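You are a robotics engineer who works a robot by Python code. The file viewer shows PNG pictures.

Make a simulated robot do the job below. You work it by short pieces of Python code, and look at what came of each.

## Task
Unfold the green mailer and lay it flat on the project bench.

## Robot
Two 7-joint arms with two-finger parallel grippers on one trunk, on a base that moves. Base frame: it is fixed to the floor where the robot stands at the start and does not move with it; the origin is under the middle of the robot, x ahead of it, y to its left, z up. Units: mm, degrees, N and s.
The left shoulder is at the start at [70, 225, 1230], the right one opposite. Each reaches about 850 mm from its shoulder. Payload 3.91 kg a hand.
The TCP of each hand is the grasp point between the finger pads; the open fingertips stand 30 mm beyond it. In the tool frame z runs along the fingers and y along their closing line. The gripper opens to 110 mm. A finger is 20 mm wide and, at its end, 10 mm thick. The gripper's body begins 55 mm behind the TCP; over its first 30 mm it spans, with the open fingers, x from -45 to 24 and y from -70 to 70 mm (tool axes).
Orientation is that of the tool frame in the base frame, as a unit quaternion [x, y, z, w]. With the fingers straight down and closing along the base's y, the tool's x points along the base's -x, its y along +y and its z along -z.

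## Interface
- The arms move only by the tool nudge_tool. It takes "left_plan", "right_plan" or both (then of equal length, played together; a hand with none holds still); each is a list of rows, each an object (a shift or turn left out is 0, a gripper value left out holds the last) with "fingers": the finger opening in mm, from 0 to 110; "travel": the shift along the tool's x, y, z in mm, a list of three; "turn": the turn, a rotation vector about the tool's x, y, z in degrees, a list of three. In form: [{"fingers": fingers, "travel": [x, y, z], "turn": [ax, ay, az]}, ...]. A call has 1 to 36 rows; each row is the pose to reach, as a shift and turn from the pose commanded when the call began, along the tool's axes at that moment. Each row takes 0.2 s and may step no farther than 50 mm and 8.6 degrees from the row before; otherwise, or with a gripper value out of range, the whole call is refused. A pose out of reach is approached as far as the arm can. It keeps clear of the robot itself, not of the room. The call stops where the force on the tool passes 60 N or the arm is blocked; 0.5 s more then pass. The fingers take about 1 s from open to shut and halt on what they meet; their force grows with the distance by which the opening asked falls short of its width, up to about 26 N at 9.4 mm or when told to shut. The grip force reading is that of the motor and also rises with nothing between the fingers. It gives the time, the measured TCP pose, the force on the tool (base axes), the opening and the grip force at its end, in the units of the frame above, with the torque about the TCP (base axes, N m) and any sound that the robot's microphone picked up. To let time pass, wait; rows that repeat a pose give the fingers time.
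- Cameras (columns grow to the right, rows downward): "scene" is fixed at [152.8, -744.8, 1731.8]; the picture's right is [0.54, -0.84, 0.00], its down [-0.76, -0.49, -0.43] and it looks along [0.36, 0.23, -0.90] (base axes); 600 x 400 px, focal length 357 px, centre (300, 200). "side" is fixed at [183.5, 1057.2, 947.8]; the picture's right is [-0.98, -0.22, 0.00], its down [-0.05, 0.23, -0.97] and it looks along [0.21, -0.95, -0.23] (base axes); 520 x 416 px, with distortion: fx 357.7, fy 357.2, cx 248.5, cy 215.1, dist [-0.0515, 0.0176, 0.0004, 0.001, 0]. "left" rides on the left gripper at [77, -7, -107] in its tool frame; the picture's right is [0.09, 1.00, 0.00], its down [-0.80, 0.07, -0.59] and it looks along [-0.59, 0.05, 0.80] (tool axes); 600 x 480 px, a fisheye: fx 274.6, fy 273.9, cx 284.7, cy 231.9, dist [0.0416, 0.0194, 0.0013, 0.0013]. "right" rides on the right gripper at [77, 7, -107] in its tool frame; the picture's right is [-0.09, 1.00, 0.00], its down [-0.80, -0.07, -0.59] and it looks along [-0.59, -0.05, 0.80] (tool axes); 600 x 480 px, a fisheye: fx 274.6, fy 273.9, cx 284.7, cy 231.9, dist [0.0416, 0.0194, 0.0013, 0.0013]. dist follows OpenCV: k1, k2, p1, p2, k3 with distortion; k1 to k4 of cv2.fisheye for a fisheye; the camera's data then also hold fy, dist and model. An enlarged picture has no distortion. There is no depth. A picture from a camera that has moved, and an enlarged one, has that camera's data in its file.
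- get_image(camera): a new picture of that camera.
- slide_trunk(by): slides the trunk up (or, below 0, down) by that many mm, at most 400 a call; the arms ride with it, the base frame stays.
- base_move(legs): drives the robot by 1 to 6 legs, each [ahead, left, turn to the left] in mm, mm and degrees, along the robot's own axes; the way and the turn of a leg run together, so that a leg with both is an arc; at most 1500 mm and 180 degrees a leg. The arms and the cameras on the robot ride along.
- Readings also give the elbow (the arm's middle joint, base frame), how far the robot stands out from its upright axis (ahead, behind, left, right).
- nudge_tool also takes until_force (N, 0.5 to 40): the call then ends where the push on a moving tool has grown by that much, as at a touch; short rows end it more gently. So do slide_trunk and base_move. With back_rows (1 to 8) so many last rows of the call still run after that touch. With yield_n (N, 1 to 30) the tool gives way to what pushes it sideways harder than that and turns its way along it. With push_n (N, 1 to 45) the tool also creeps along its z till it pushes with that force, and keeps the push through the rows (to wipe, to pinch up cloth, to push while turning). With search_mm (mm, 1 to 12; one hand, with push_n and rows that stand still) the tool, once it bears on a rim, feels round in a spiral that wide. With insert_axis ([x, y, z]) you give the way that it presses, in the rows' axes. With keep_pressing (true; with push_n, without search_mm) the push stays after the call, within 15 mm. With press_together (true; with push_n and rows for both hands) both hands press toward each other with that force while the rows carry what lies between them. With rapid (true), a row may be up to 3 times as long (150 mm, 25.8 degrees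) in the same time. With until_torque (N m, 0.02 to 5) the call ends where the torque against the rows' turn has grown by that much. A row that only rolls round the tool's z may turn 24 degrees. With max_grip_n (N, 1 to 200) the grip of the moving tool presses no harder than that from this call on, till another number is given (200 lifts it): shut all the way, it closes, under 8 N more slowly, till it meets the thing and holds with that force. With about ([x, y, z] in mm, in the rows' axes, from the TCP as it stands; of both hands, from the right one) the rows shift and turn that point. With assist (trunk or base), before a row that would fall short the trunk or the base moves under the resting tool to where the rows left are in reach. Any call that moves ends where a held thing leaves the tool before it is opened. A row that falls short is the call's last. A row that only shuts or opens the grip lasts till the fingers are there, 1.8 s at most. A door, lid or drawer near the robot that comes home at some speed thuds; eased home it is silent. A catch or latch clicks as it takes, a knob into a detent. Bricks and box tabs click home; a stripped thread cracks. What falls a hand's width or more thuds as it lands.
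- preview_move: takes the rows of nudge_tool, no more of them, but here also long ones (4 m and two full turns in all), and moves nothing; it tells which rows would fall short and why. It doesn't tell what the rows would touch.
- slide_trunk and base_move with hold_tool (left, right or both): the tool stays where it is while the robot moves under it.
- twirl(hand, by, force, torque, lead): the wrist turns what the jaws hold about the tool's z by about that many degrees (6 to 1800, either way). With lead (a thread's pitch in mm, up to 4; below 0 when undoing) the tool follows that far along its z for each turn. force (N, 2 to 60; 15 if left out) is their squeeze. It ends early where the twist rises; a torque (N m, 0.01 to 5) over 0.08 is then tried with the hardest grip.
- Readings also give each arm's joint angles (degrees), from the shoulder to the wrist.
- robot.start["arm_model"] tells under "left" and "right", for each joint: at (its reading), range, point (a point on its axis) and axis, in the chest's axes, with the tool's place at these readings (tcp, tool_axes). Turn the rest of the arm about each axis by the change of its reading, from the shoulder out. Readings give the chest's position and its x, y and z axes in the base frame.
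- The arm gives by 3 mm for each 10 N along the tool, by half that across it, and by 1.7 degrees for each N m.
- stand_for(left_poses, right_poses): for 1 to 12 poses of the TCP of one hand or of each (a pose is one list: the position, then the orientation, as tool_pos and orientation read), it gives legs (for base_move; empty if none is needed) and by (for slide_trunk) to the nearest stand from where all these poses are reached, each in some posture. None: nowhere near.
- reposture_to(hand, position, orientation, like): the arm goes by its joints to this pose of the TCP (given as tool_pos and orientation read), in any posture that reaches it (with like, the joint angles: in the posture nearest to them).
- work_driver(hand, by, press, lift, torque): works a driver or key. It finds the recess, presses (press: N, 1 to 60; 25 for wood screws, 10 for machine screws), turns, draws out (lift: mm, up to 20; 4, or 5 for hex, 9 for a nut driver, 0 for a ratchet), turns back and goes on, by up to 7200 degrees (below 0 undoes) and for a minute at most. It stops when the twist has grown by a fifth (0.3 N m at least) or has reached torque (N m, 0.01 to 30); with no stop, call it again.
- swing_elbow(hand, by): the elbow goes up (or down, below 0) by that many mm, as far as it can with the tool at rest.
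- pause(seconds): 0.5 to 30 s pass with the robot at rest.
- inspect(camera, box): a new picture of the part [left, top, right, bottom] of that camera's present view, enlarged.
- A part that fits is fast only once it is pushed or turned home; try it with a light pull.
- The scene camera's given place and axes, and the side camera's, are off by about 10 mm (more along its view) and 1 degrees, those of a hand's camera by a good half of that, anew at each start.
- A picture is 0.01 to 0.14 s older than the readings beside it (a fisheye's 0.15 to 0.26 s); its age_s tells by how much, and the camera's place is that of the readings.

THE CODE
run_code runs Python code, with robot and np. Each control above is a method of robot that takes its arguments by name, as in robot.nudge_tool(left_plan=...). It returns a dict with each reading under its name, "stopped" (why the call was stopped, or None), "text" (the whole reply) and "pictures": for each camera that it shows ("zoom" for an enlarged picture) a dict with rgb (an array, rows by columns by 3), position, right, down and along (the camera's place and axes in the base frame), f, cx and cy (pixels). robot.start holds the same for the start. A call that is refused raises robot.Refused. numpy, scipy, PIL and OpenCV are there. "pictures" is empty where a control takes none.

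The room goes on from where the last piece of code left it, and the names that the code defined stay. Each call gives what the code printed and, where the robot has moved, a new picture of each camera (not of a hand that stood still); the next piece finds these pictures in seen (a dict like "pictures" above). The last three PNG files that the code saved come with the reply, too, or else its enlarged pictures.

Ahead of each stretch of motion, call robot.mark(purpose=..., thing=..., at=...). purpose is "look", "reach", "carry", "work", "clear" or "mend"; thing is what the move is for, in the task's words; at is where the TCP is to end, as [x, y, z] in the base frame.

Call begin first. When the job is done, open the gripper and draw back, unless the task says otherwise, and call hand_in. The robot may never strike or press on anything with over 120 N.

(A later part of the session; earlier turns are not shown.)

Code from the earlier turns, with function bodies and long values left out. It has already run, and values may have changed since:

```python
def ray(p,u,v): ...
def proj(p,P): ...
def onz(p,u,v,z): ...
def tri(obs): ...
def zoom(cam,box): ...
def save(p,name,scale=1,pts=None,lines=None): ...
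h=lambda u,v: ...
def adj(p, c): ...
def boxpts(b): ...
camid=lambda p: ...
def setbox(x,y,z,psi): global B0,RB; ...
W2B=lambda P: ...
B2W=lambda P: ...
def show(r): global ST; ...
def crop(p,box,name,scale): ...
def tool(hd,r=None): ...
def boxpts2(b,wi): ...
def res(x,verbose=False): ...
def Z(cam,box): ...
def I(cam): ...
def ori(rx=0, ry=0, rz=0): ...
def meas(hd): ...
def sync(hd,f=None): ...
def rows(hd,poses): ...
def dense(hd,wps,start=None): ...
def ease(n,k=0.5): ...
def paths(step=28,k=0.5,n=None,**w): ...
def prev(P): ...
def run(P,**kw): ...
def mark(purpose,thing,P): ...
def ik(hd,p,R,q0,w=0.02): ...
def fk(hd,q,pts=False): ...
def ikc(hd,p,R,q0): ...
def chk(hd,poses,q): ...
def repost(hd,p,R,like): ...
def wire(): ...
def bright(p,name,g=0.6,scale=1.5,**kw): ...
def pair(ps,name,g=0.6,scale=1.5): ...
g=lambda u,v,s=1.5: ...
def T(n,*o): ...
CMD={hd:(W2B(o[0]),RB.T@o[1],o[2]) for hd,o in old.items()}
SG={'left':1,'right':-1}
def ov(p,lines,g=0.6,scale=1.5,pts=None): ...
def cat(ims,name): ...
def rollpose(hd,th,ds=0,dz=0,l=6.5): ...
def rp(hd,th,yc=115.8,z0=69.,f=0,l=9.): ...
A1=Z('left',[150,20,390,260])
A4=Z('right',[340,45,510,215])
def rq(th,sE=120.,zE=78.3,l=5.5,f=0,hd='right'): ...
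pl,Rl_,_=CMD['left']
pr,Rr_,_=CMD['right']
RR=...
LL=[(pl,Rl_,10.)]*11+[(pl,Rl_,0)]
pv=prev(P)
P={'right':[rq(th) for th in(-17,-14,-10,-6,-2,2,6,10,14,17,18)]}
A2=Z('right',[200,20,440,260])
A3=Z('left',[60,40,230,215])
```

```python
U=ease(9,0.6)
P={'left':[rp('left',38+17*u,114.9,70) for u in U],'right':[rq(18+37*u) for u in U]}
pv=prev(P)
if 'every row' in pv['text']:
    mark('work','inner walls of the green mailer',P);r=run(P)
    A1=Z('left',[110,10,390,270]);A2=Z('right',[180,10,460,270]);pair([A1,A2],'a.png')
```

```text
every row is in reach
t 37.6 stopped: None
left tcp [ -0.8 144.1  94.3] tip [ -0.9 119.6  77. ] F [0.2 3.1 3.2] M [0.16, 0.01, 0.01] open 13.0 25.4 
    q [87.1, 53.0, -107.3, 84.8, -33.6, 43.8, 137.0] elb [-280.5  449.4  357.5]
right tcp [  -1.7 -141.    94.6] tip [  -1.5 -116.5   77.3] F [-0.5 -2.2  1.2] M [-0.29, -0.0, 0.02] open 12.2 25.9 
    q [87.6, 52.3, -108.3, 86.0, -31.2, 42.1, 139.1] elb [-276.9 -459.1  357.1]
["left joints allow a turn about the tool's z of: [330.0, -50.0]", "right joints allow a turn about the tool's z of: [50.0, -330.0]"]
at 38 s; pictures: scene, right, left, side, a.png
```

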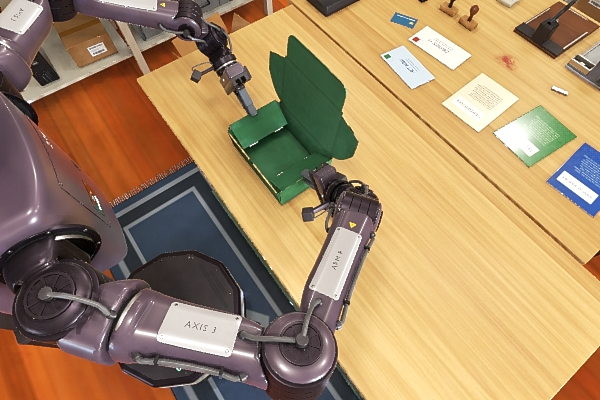

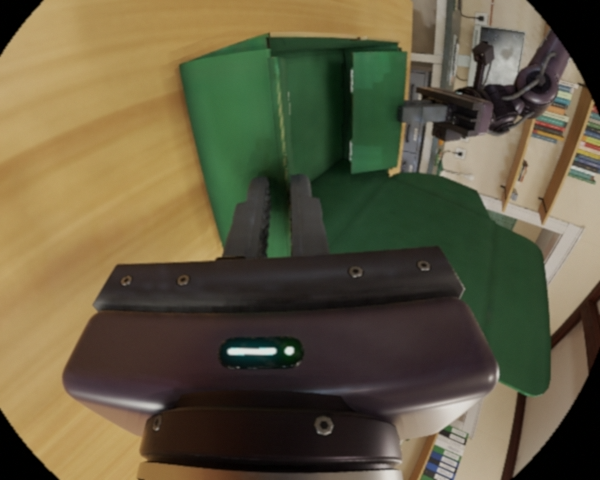

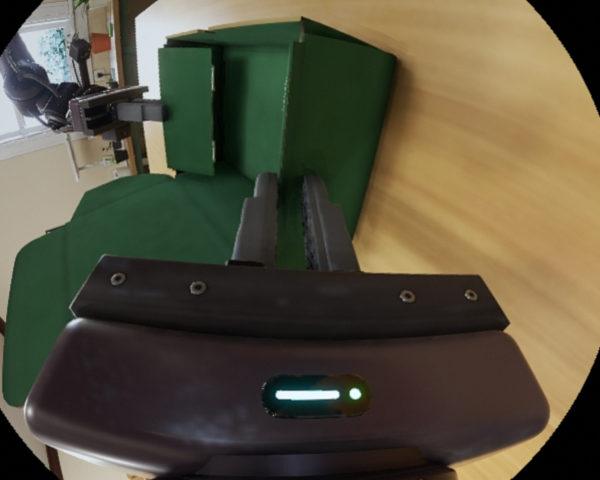

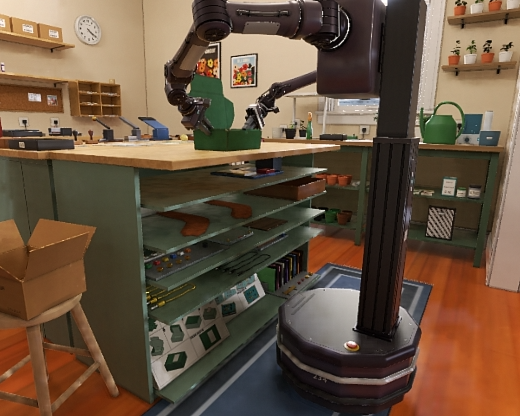

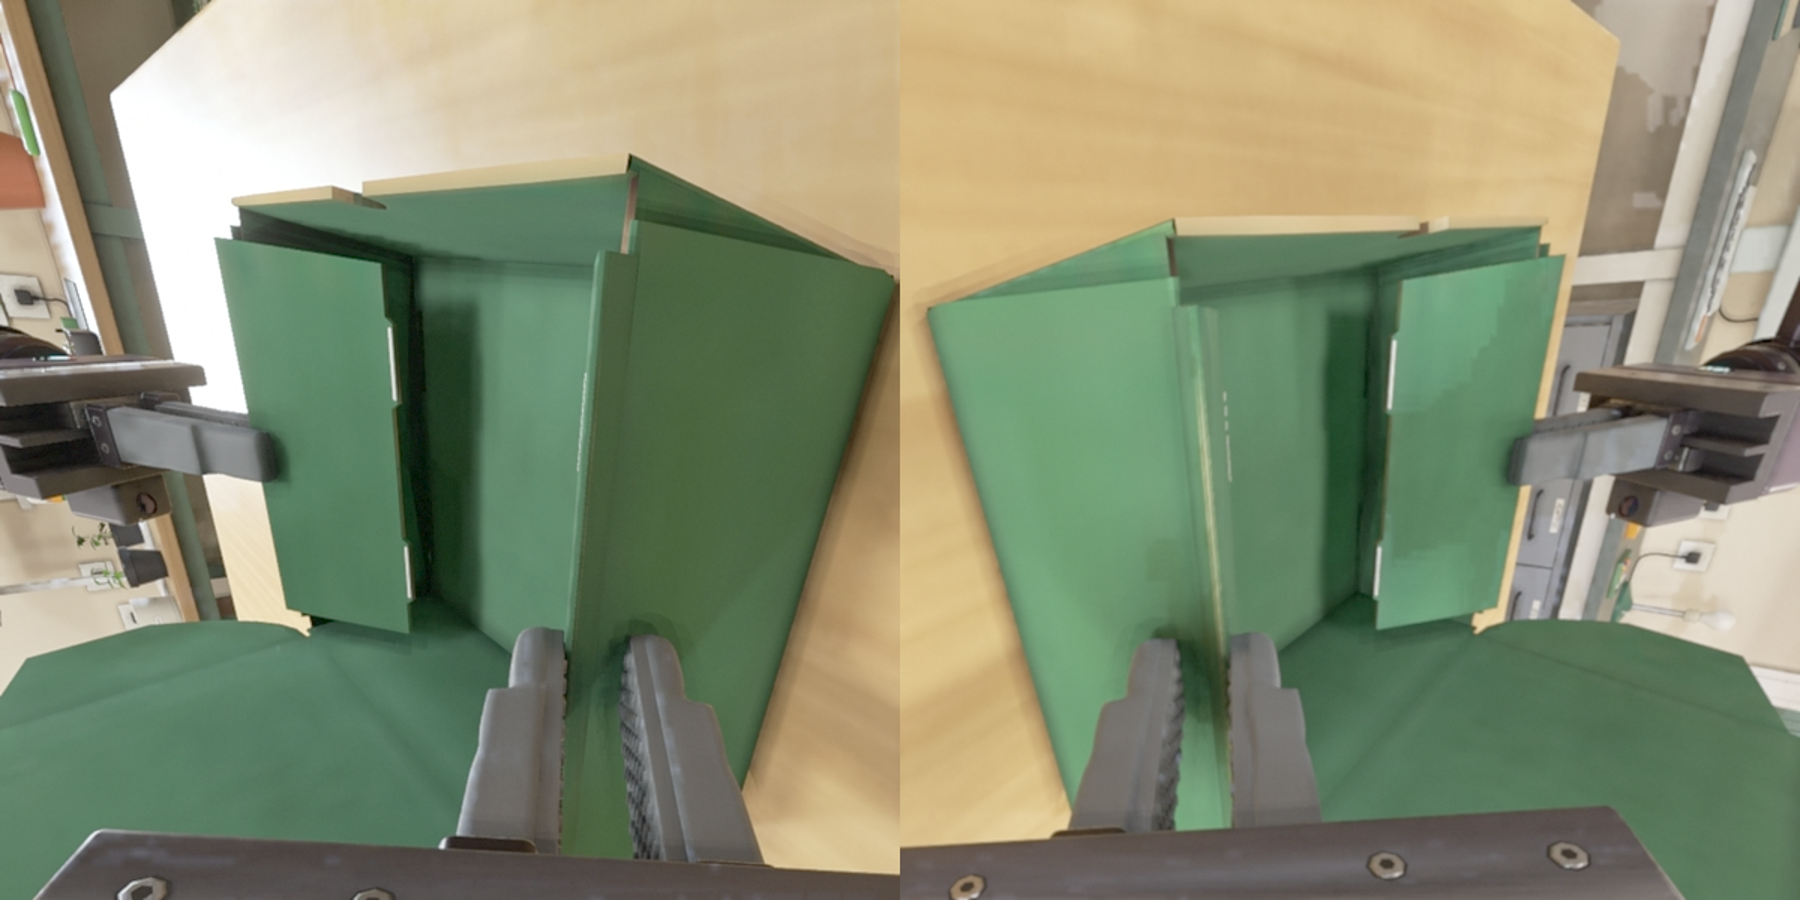

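```python
W={}
for hd,sg in SG.items():
    p,R,_=CMD[hd]
    W[hd]=[(p+[0,2*sg,1.5],R,30),(np.array([-3,150*sg,105.]),ori(-sg*46),70),(np.array([-8,150*sg,150.]),ori(-sg*25),110)]
P=paths(n=10,**W)
P={hd:[(CMD[hd][0],CMD[hd][1],30)]+x for hd,x in P.items()}
pv=prev(P)
if 'every row' in pv['text']:
    mark('clear','side walls of the green mailer',P);r=run(P)
```

```text
every row is in reach
t 43.6 stopped: None
left tcp [ -7.9 165.1 178.3] tip [ -8.  152.5 151.1] F [ 0.1 -0.6  0. ] M [0.01, -0.02, 0.0] open 109.9 0.0 
    q [111.5, 46.4, -112.9, 92.1, -62.6, 31.3, 141.4] elb [-266.9  424.5  446.7]
right tcp [  -8.  -163.7  175.1] tip [  -7.9 -151.   148. ] F [-0.4  1.  -0.1] M [-0.01, -0.04, 0.05] open 110.0 0.0 
    q [111.5, 45.7, -113.3, 93.3, -60.5, 30.3, 144.0] elb [-262.4 -432.8  446.7]
["left joints allow a turn about the tool's z of: [330.0, -30.0]", "right joints allow a turn about the tool's z of: [30.0, -330.0]"]
at 44 s; pictures: scene, right, left, side
```

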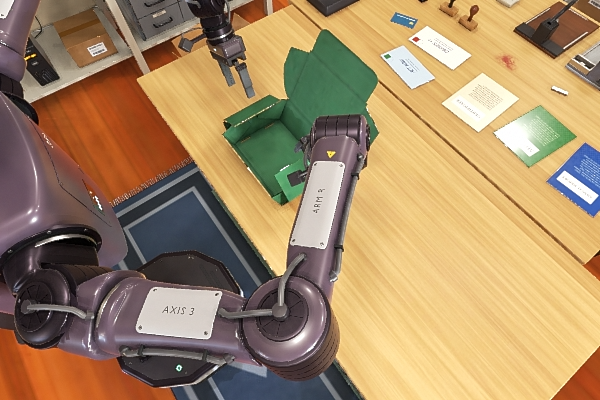

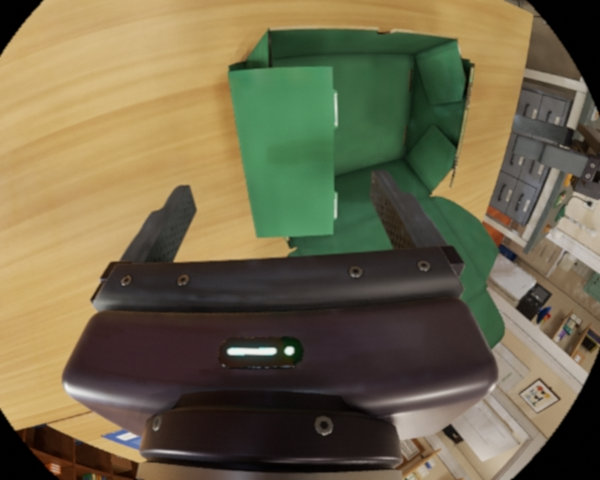

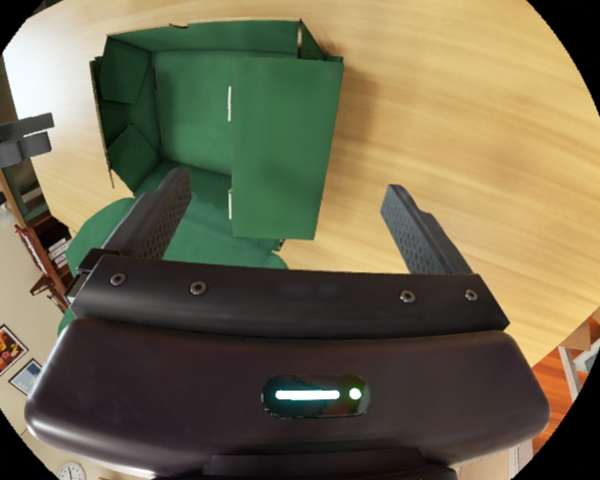

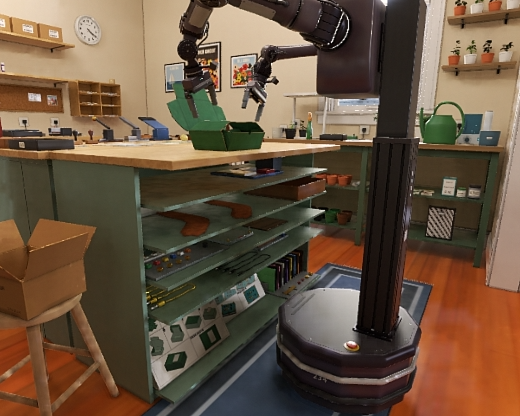

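```python
A1=Z('left',[80,10,360,270]);A2=Z('right',[215,15,495,275]);pair([A1,A2],'a.png')
A7=Z('side',[155,70,285,170]);bright(A7,'b.png',0.7,2.5)
A8=Z('scene',[210,20,390,215]);bright(A8,'c.png',0.8,2.5)
```

```text
at 44 s; pictures: a.png, b.png, c.png
```

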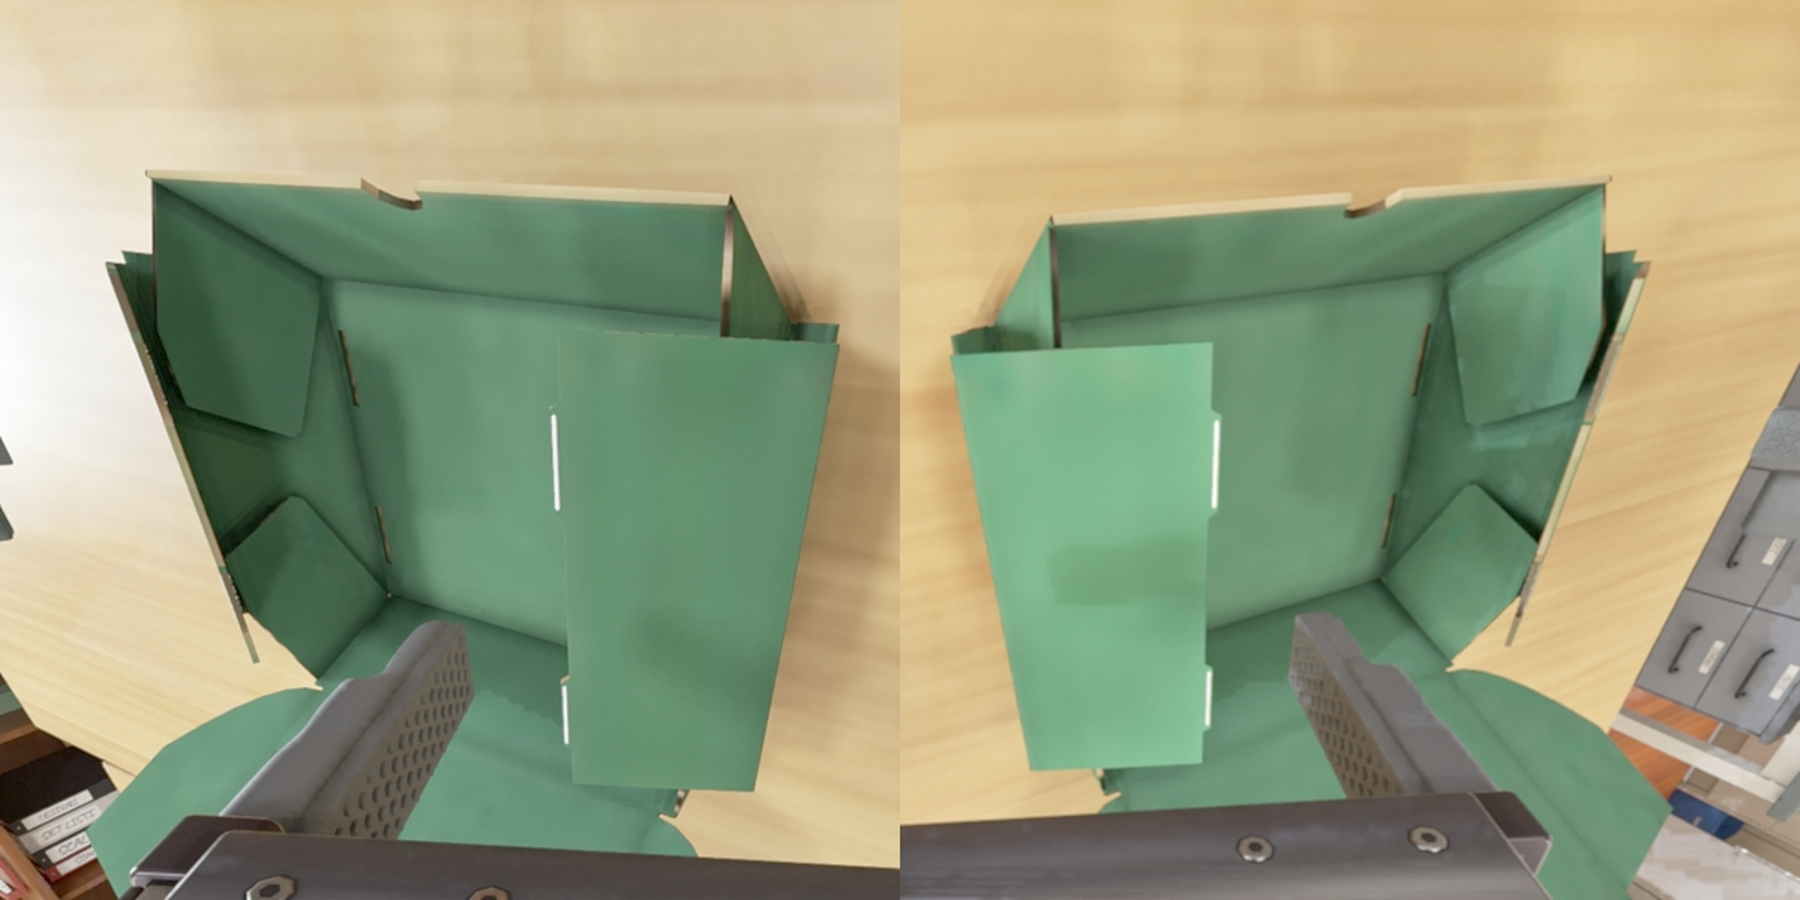

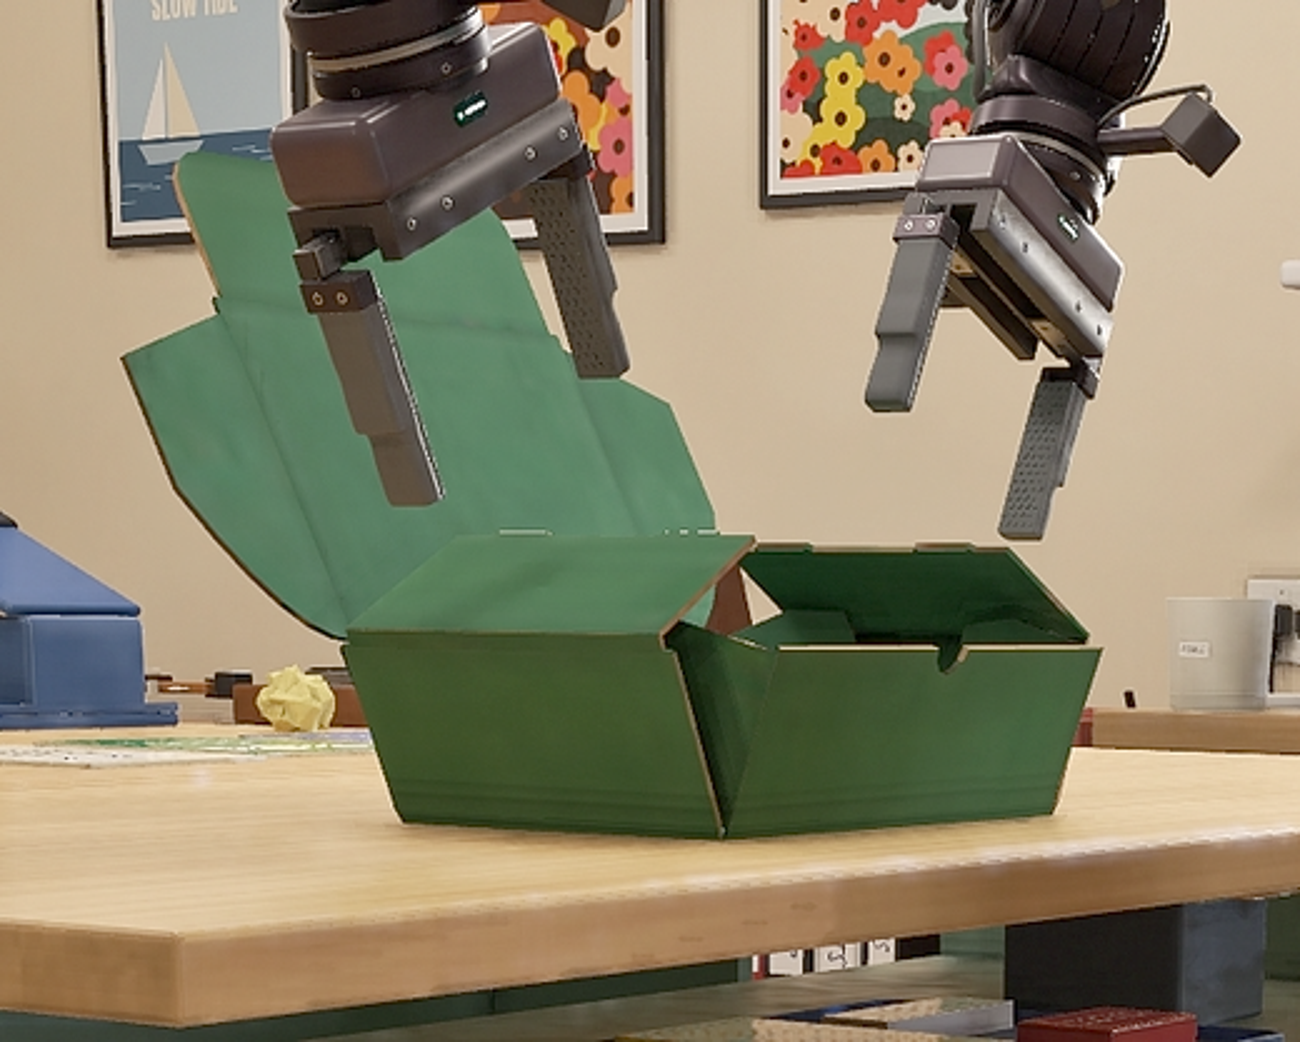

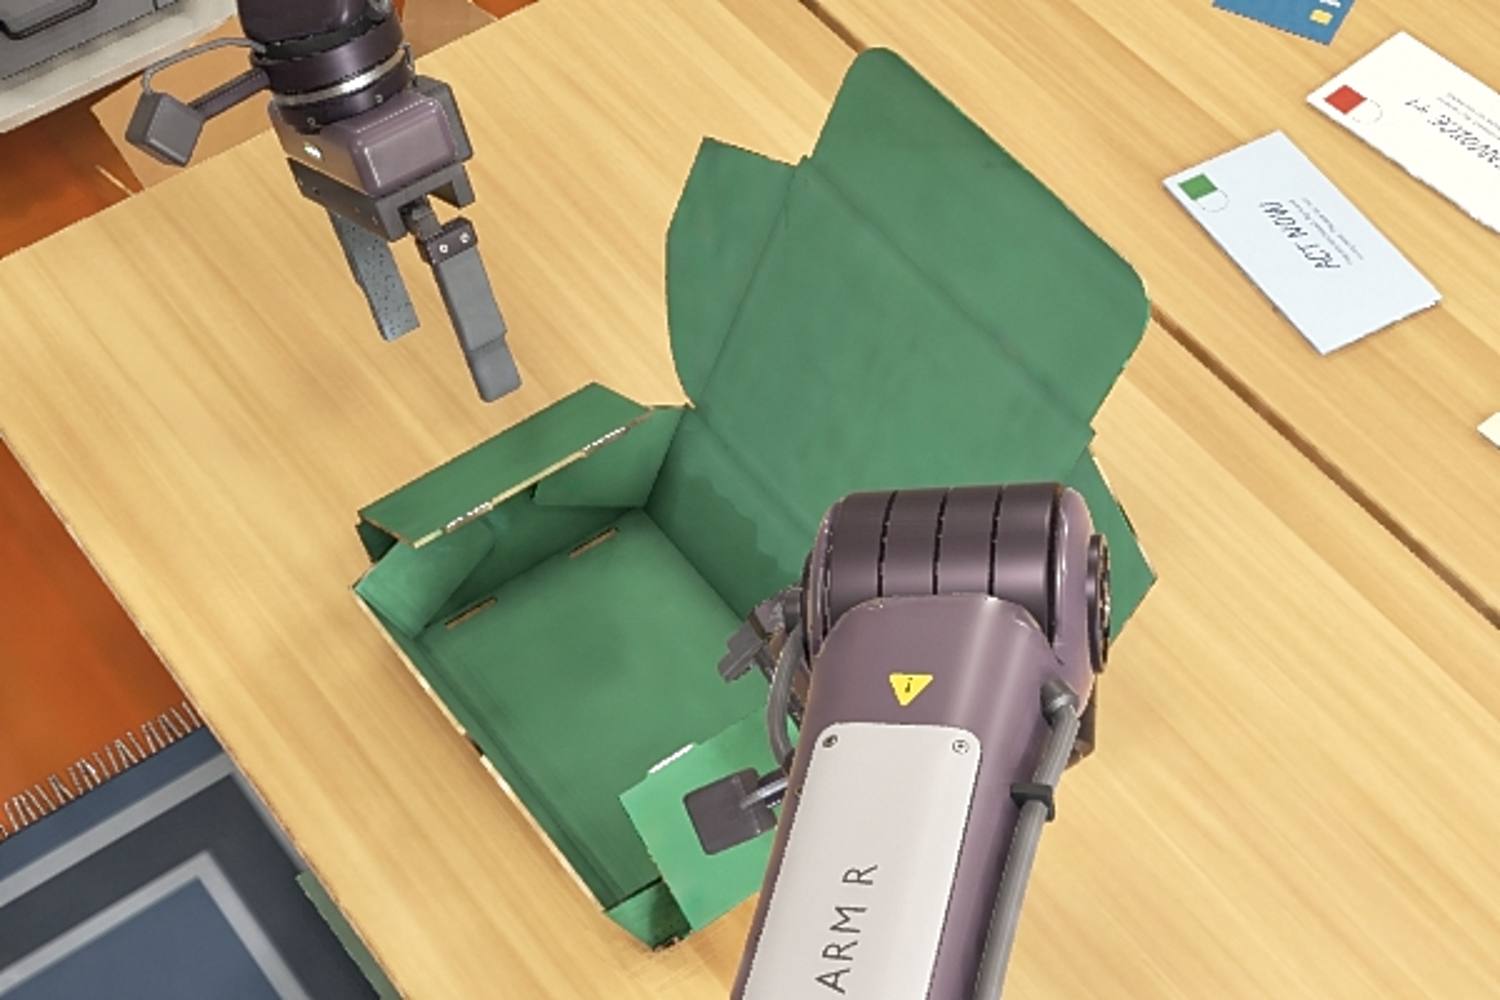

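```python
a=lambda u,v:(A1,*g(u,v)); b=lambda u,v:(A2,*g(u-900,v)); sd=lambda u,v:(A7,*g(u,v,2.5)); sn=lambda u,v:(A8,*g(u,v,2.5))
T('front top L',a(729,204),b(1606,184))
T('front top R',a(152,179),b(1054,224))
T('L inner free front',a(559,332),sn(412,545),sd(753,536))
T('L inner free back',a(573,783),b(1508,645),sn(655,407),sd(460,535))
T('L H2 front',a(836,344),b(1650,263),sn(358,511))
T('L H2 back',a(755,791),sn(597,382),sd(347,629))
T('L H1 front',a(839,325),b(1636,252))
T('R inner free front',b(1212,343),sn(620,795))
T('R inner free back',b(1202,763),a(257,662))
T('R H2 front',b(954,356),a(107,263))
T('R H1 front',b(951,336),a(123,251))
T('floor FL',b(1447,274),sn(420,635))
T('floor BL',b(1381,578),sn(645,508))
T('floor FR',a(324,279),sn(612,908))
T('lid hinge L',a(660,817),b(1447,670),sn(692,406))
T('lid hinge R',a(321,688),b(1105,795))
T('L front ear far bottom',b(1475,425),sn(496,545))
T('L back ear far bottom',b(1476,484),sn(535,500))
T('wingL',sd(121,357),sn(705,137));T('wingR',sd(670,404),sn(1157,577));T('lidL',sd(214,300),sn(803,158));T('lidR',sd(558,336),sn(1095,431))
for n,x in dict(FR=a(324,279),BR=a(390,596),FL=b(1447,274),BL=b(1381,578)).items(): print(n,W2B(onz(*x,B0[2]+3)))
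```

```text
front top L [-103.7  115.9   71.8] [0.9, 0.9]
front top R [-104.  -117.4   72.7] [1.0, 1.0]
L inner free front [-72.9  88.6 110.2] [1.5, 0.5, 1.6]
L inner free back [ 74.4  88.2 110.9] [1.2, 3.0, 2.6, 1.0]
L H2 front [-76.1 152.1  76.5] [1.1, 0.5, 1.1]
L H2 back [ 79.3 152.   72.7] [0.6, 0.5, 0.4]
L H1 front [-80.7 151.   70.5] [0.6, 0.6]
R inner free front [-74.3 -99.4 123.3] [1.6, 1.6]
R inner free back [ 71.2 -91.7 112.6] [0.8, 0.8]
R H2 front [ -77.2 -154.2   78.5] [1.2, 1.2]
R H1 front [ -81.7 -152.3   71.8] [1.2, 1.2]
floor FL [-78.5 103.3  17.7] [1.3, 1.3]
floor BL [ 75.3 109.1   7.5] [2.2, 2.2]
floor FR [-84.5 -99.9  19.4] [3.8, 3.8]
lid hinge L [112.7 108.5  69.8] [1.3, 1.9, 0.9]
lid hinge R [ 112.5 -117.7   67.2] [0.6, 0.6]
L front ear far bottom [-17.8 111.2  44.9] [0.6, 0.6]
L back ear far bottom [ 14.3 123.4  45.6] [1.4, 1.4]
wingL [173.7 173.5 175.7] [0.5, 0.5]
wingR [ 172.8 -180.2  175.6] [0.2, 0.2]
lidL [187.1 106.9 202.1] [0.7, 0.7]
lidR [ 187.1 -114.3  202.8] [0.1, 0.1]
FR [ -81.  -120.4    3. ]
BR [  77.2 -120.8    3. ]
FL [-79.3 119.    3. ]
BL [ 75.7 114.6   3. ]
at 44 s; pictures: none, as the robot has not moved
```

```python
def side(sg,pts,X=2,f=110): return [(np.array([X,(s+f/2)*sg,z]),ori(),f) for s,z in pts]
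W={hd:[(np.array([-2,130*sg,138.]),ori(-sg*6),110)]+side(sg,[(70,108),(76,90)]) for hd,sg in SG.items()}
P=paths(n=8,k=0.4,**W);pv=prev(P)
W2={hd:side(sg,[(100,86),(140,82),(180,68),(212,50),(243,36),(258,17)]) for hd,sg in SG.items()}
if 'every row' in pv['text']:
    mark('reach','inner walls of the green mailer',P);r=run(P)
    P=paths(n=16,k=0.4,**W2);pv=prev(P)
    if 'every row' in pv['text'] and not r['stopped']:
        mark('work','side walls of the green mailer',P);r=run(P)
```

```text
every row is in reach
t 45.7 stopped: None
left tcp [ -0.3 133.6 121.3] tip [ -0.4 133.7  91.3] F [ 0.3 -0.5  0.8] M [0.01, 0.0, 0.0] open 109.9 0.0 
    q [110.0, 23.7, -119.6, 84.5, -70.7, 19.9, 149.3] elb [-207.9  324.3  458.5]
right tcp [   1.6 -132.2  118.2] tip [   1.7 -132.1   88.2] F [-0.6  0.3 -0.4] M [-0.01, -0.04, -0.01] open 110.0 0.0 
    q [109.8, 22.5, -119.7, 84.6, -69.3, 19.8, 151.3] elb [-204.3 -327.2  459.2]
["left joints allow a turn about the tool's z of: [330.0, -30.0]", "right joints allow a turn about the tool's z of: [20.0, -340.0]"]
every row is in reach
t 49.4 stopped: None
left tcp [  1.9 316.7  48.7] tip [  1.8 316.8  18.7] F [ 0.9 -0.9  0.9] M [-0.04, -0.03, 0.0] open 110.0 0.2 
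    q [103.1, 44.0, -125.0, 79.8, -66.1, 13.5, 125.7] elb [-252.9  415.3  416.1]
right tcp [   1.4 -313.2   43.9] tip [   1.5 -313.    13.9] F [1.1 0.4 0.4] M [0.04, 0.0, -0.01] open 110.0 0.0 
    q [102.7, 43.4, -124.7, 81.0, -65.0, 13.0, 128.0] elb [-247.9 -424.3  412.8]
["left joints allow a turn about the tool's z of: [300.0, -50.0]", "right joints allow a turn about the tool's z of: [50.0, -310.0]"]
at 49 s; pictures: scene, right, left, side
```

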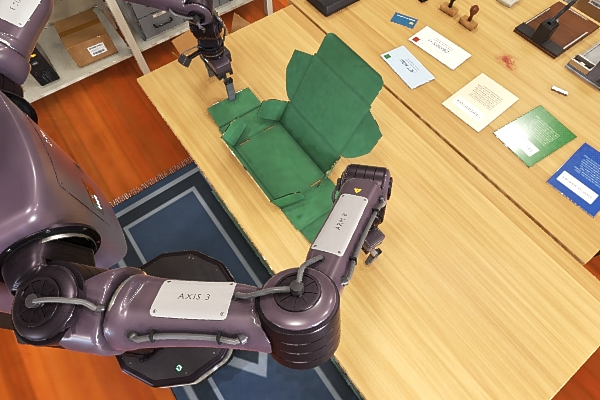

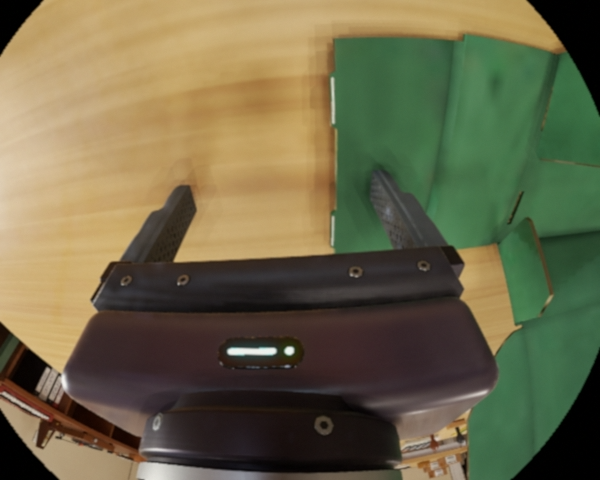

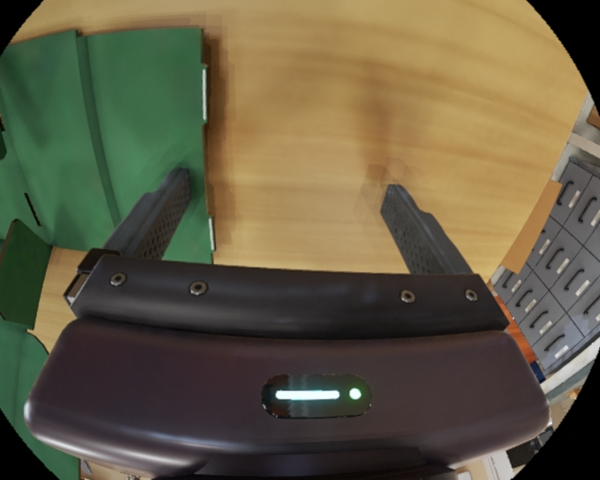

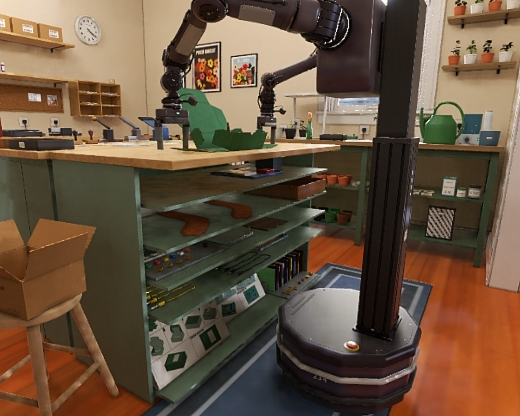

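```python
A1=Z('left',[0,15,230,270]);A2=Z('right',[320,20,570,260]);pair([A1,A2],'a.png')
A7=Z('side',[150,105,285,165]);bright(A7,'b.png',0.7,3)
A8=Z('scene',[195,75,355,245]);bright(A8,'c.png',0.8,2.5)
```

```text
at 49 s; pictures: a.png, b.png, c.png
```

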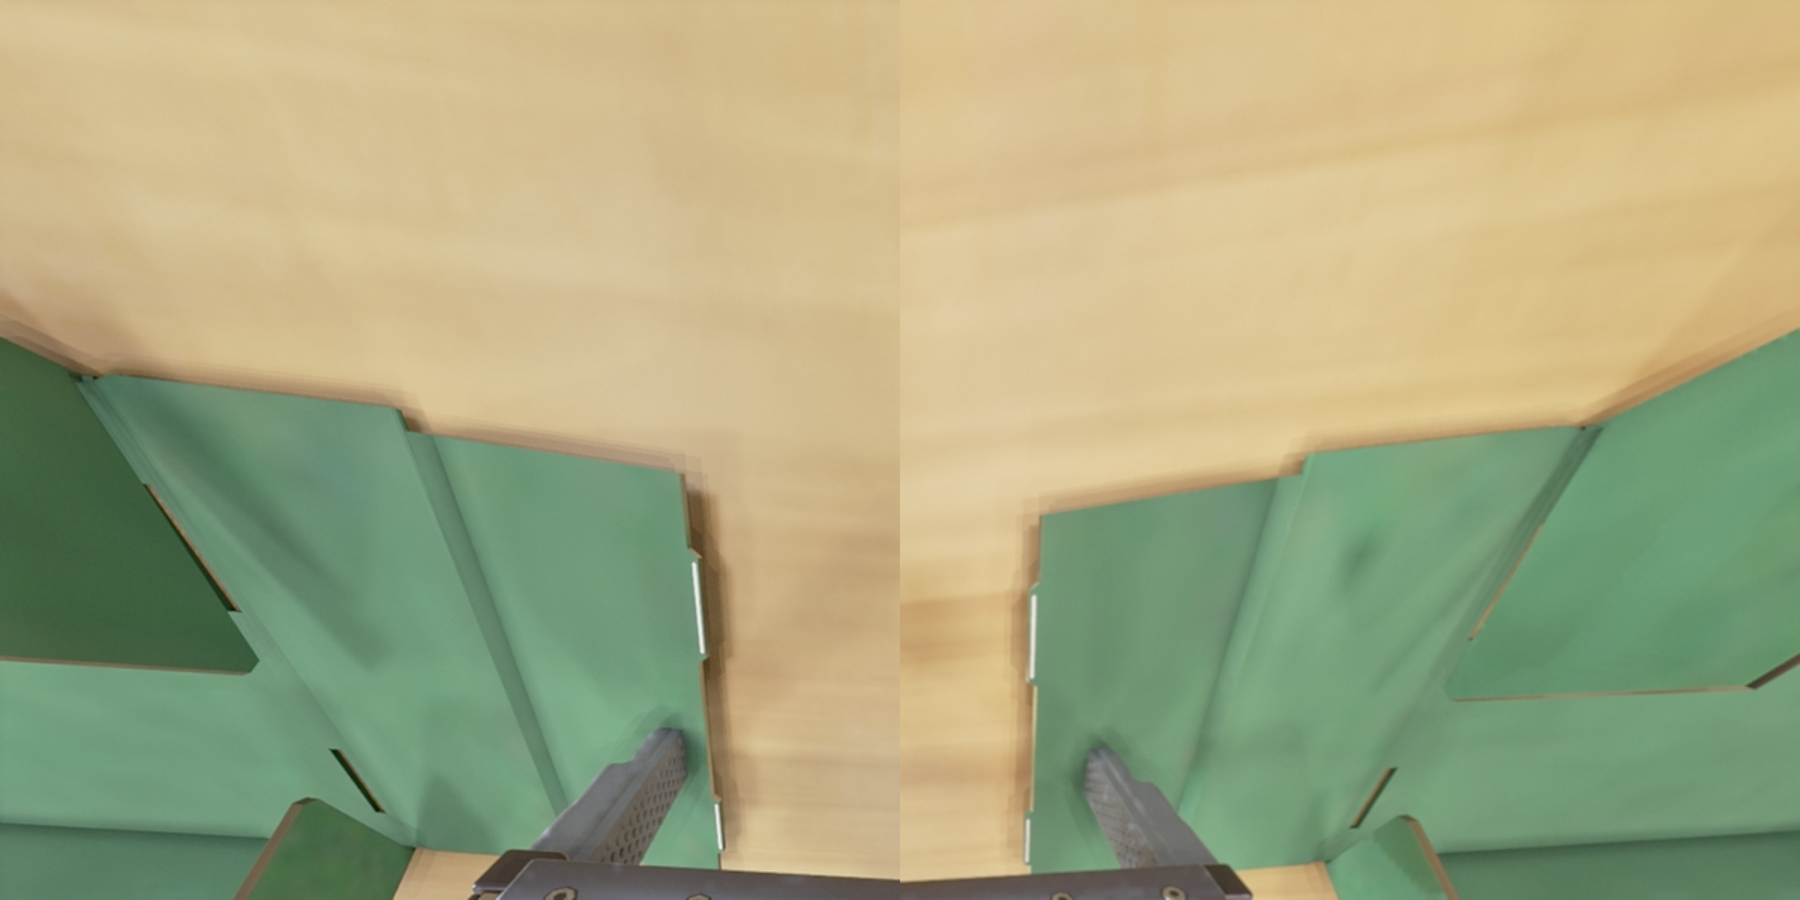

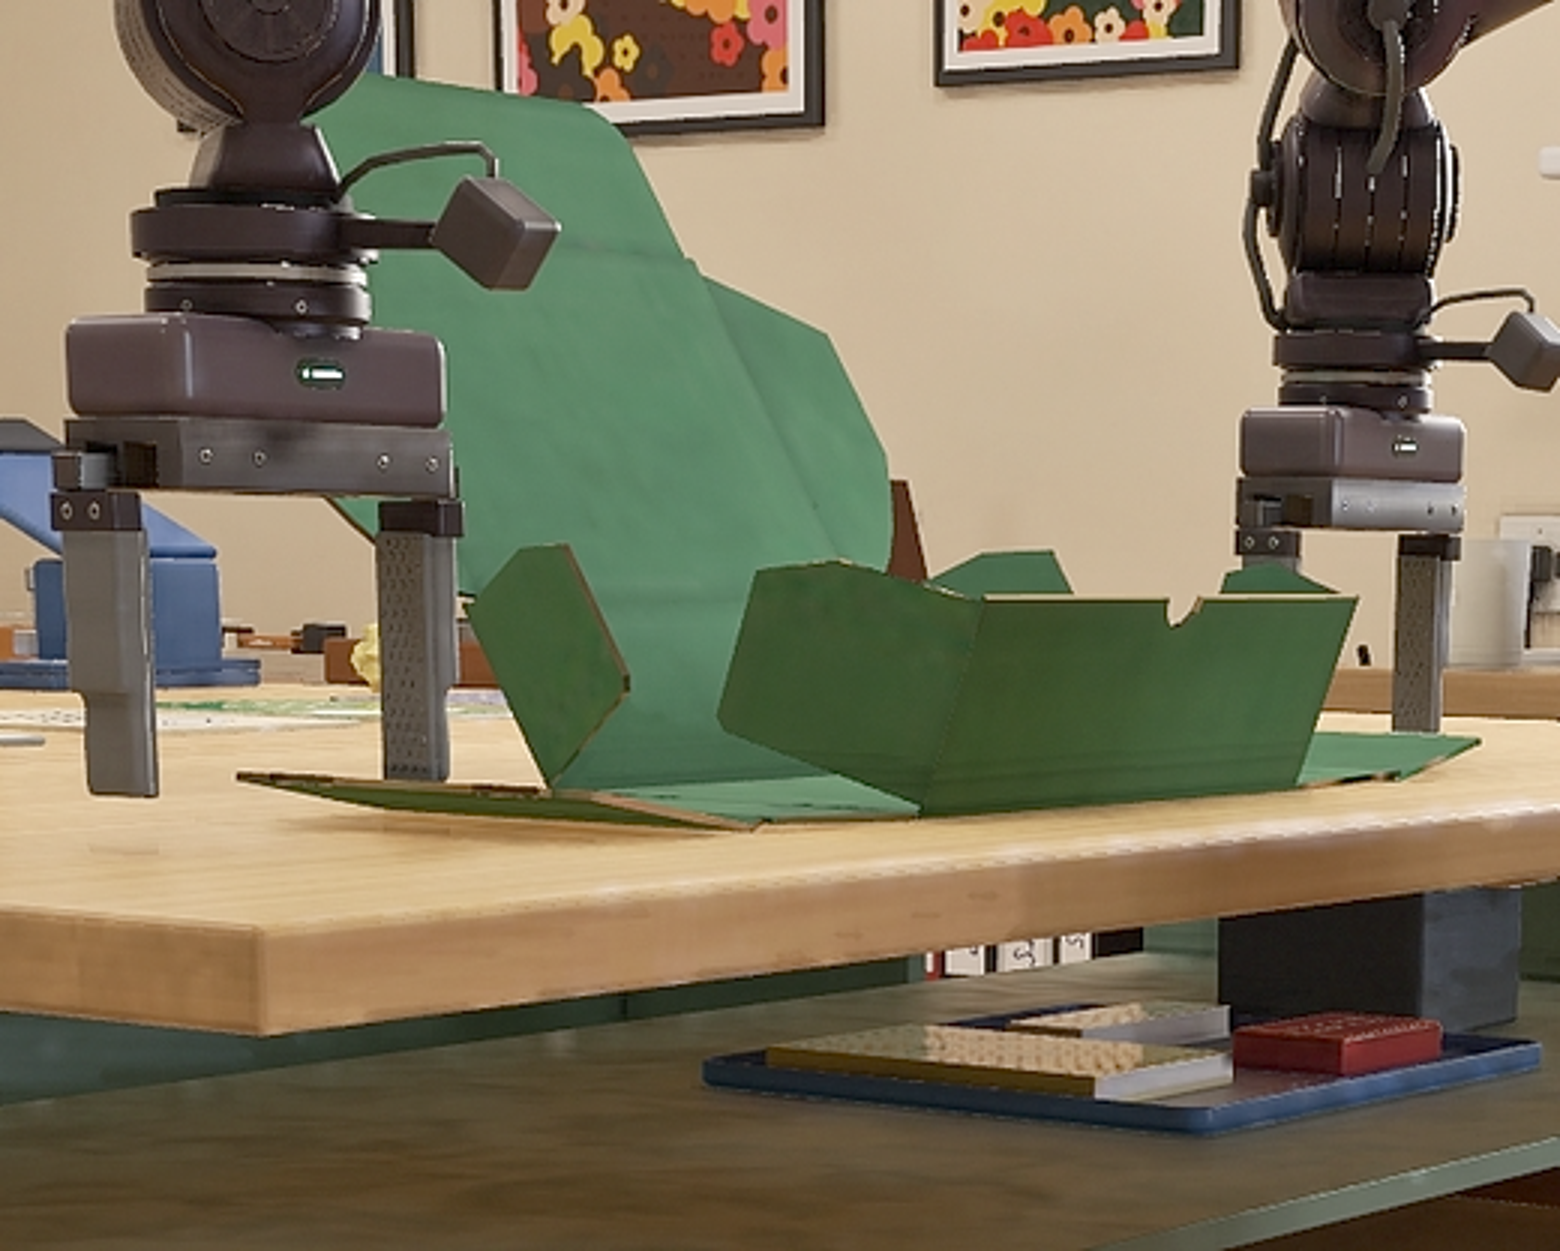

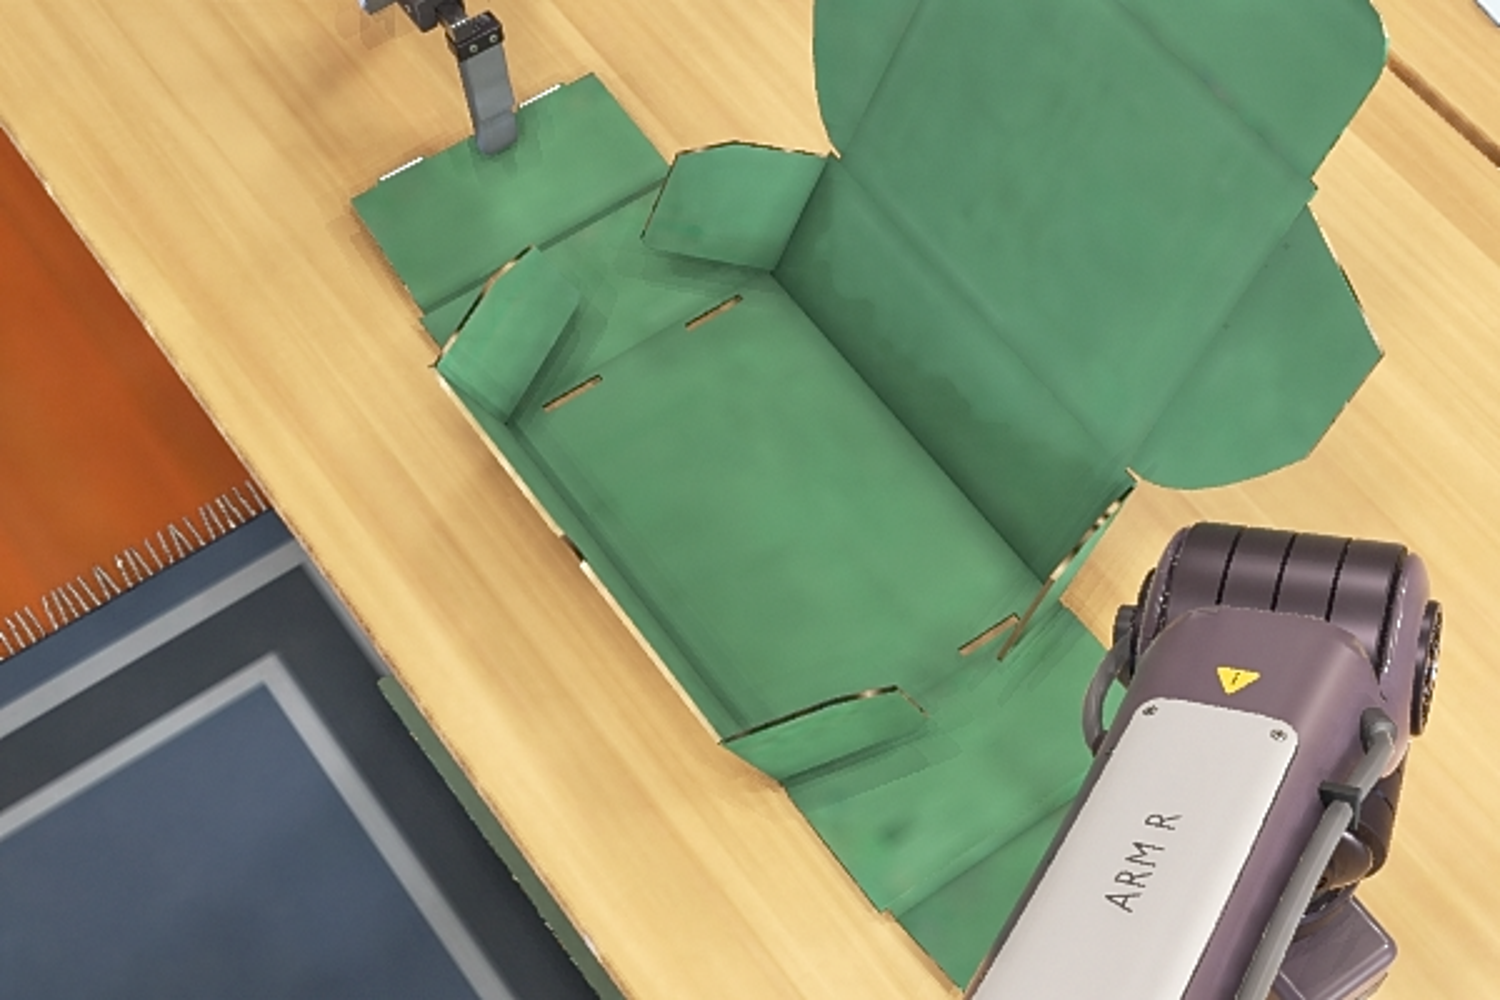

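```python
def padpose(sg,s,z,th,f,X=2):
    # inner pad's tip at (s,z); th>0 tilts the hand outward
    t=np.radians(th);return (np.array([X,(s+f/2*np.cos(t))*sg,z-f/2*np.sin(t)]),ori(-sg*th),f)
K=[(257,15,-2,106),(256,13,-5,94),(256,11,-9,78),(256,10,-12,60),(256,10,-14,42),(255,10,-14,25),(253,10,-13,10),(247,10,-10,0),(236,10,-7,0),(223,10,-4,0),(212,10,-1.5,0),(207,9,0,0),(206,8,0,0)]
P={hd:[padpose(sg,*k) for k in K] for hd,sg in SG.items()}
pv=prev(P)
if 'every row' in pv['text']:
    mark('work','rim creases of the green mailer',P);r=run(P)
    A1=Z('left',[150,15,400,270]);A2=Z('right',[170,20,420,270]);pair([A1,A2],'a.png')
```

```text
every row is in reach
t 52.3 stopped: None
left tcp [  1.1 207.5  39.1] tip [  1.1 207.9   9.1] F [1.2 1.2 2.3] M [0.07, -0.03, -0.01] open 0.1 20.7 
    q [99.8, 32.8, -120.2, 82.1, -66.7, 11.0, 139.6] elb [-217.5  368.4  408.4]
right tcp [   1.5 -207.1   38. ] tip [   1.6 -207.3    8. ] F [-0.2 -2.8  2.5] M [-0.11, 0.01, 0.01] open 0.0 20.1 
    q [98.9, 31.8, -119.2, 81.9, -66.6, 10.2, 140.7] elb [-213.4 -372.4  402.5]
["left joints allow a turn about the tool's z of: [320.0, -40.0]", "right joints allow a turn about the tool's z of: [40.0, -320.0]"]
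at 52 s; pictures: scene, right, left, side, a.png
```

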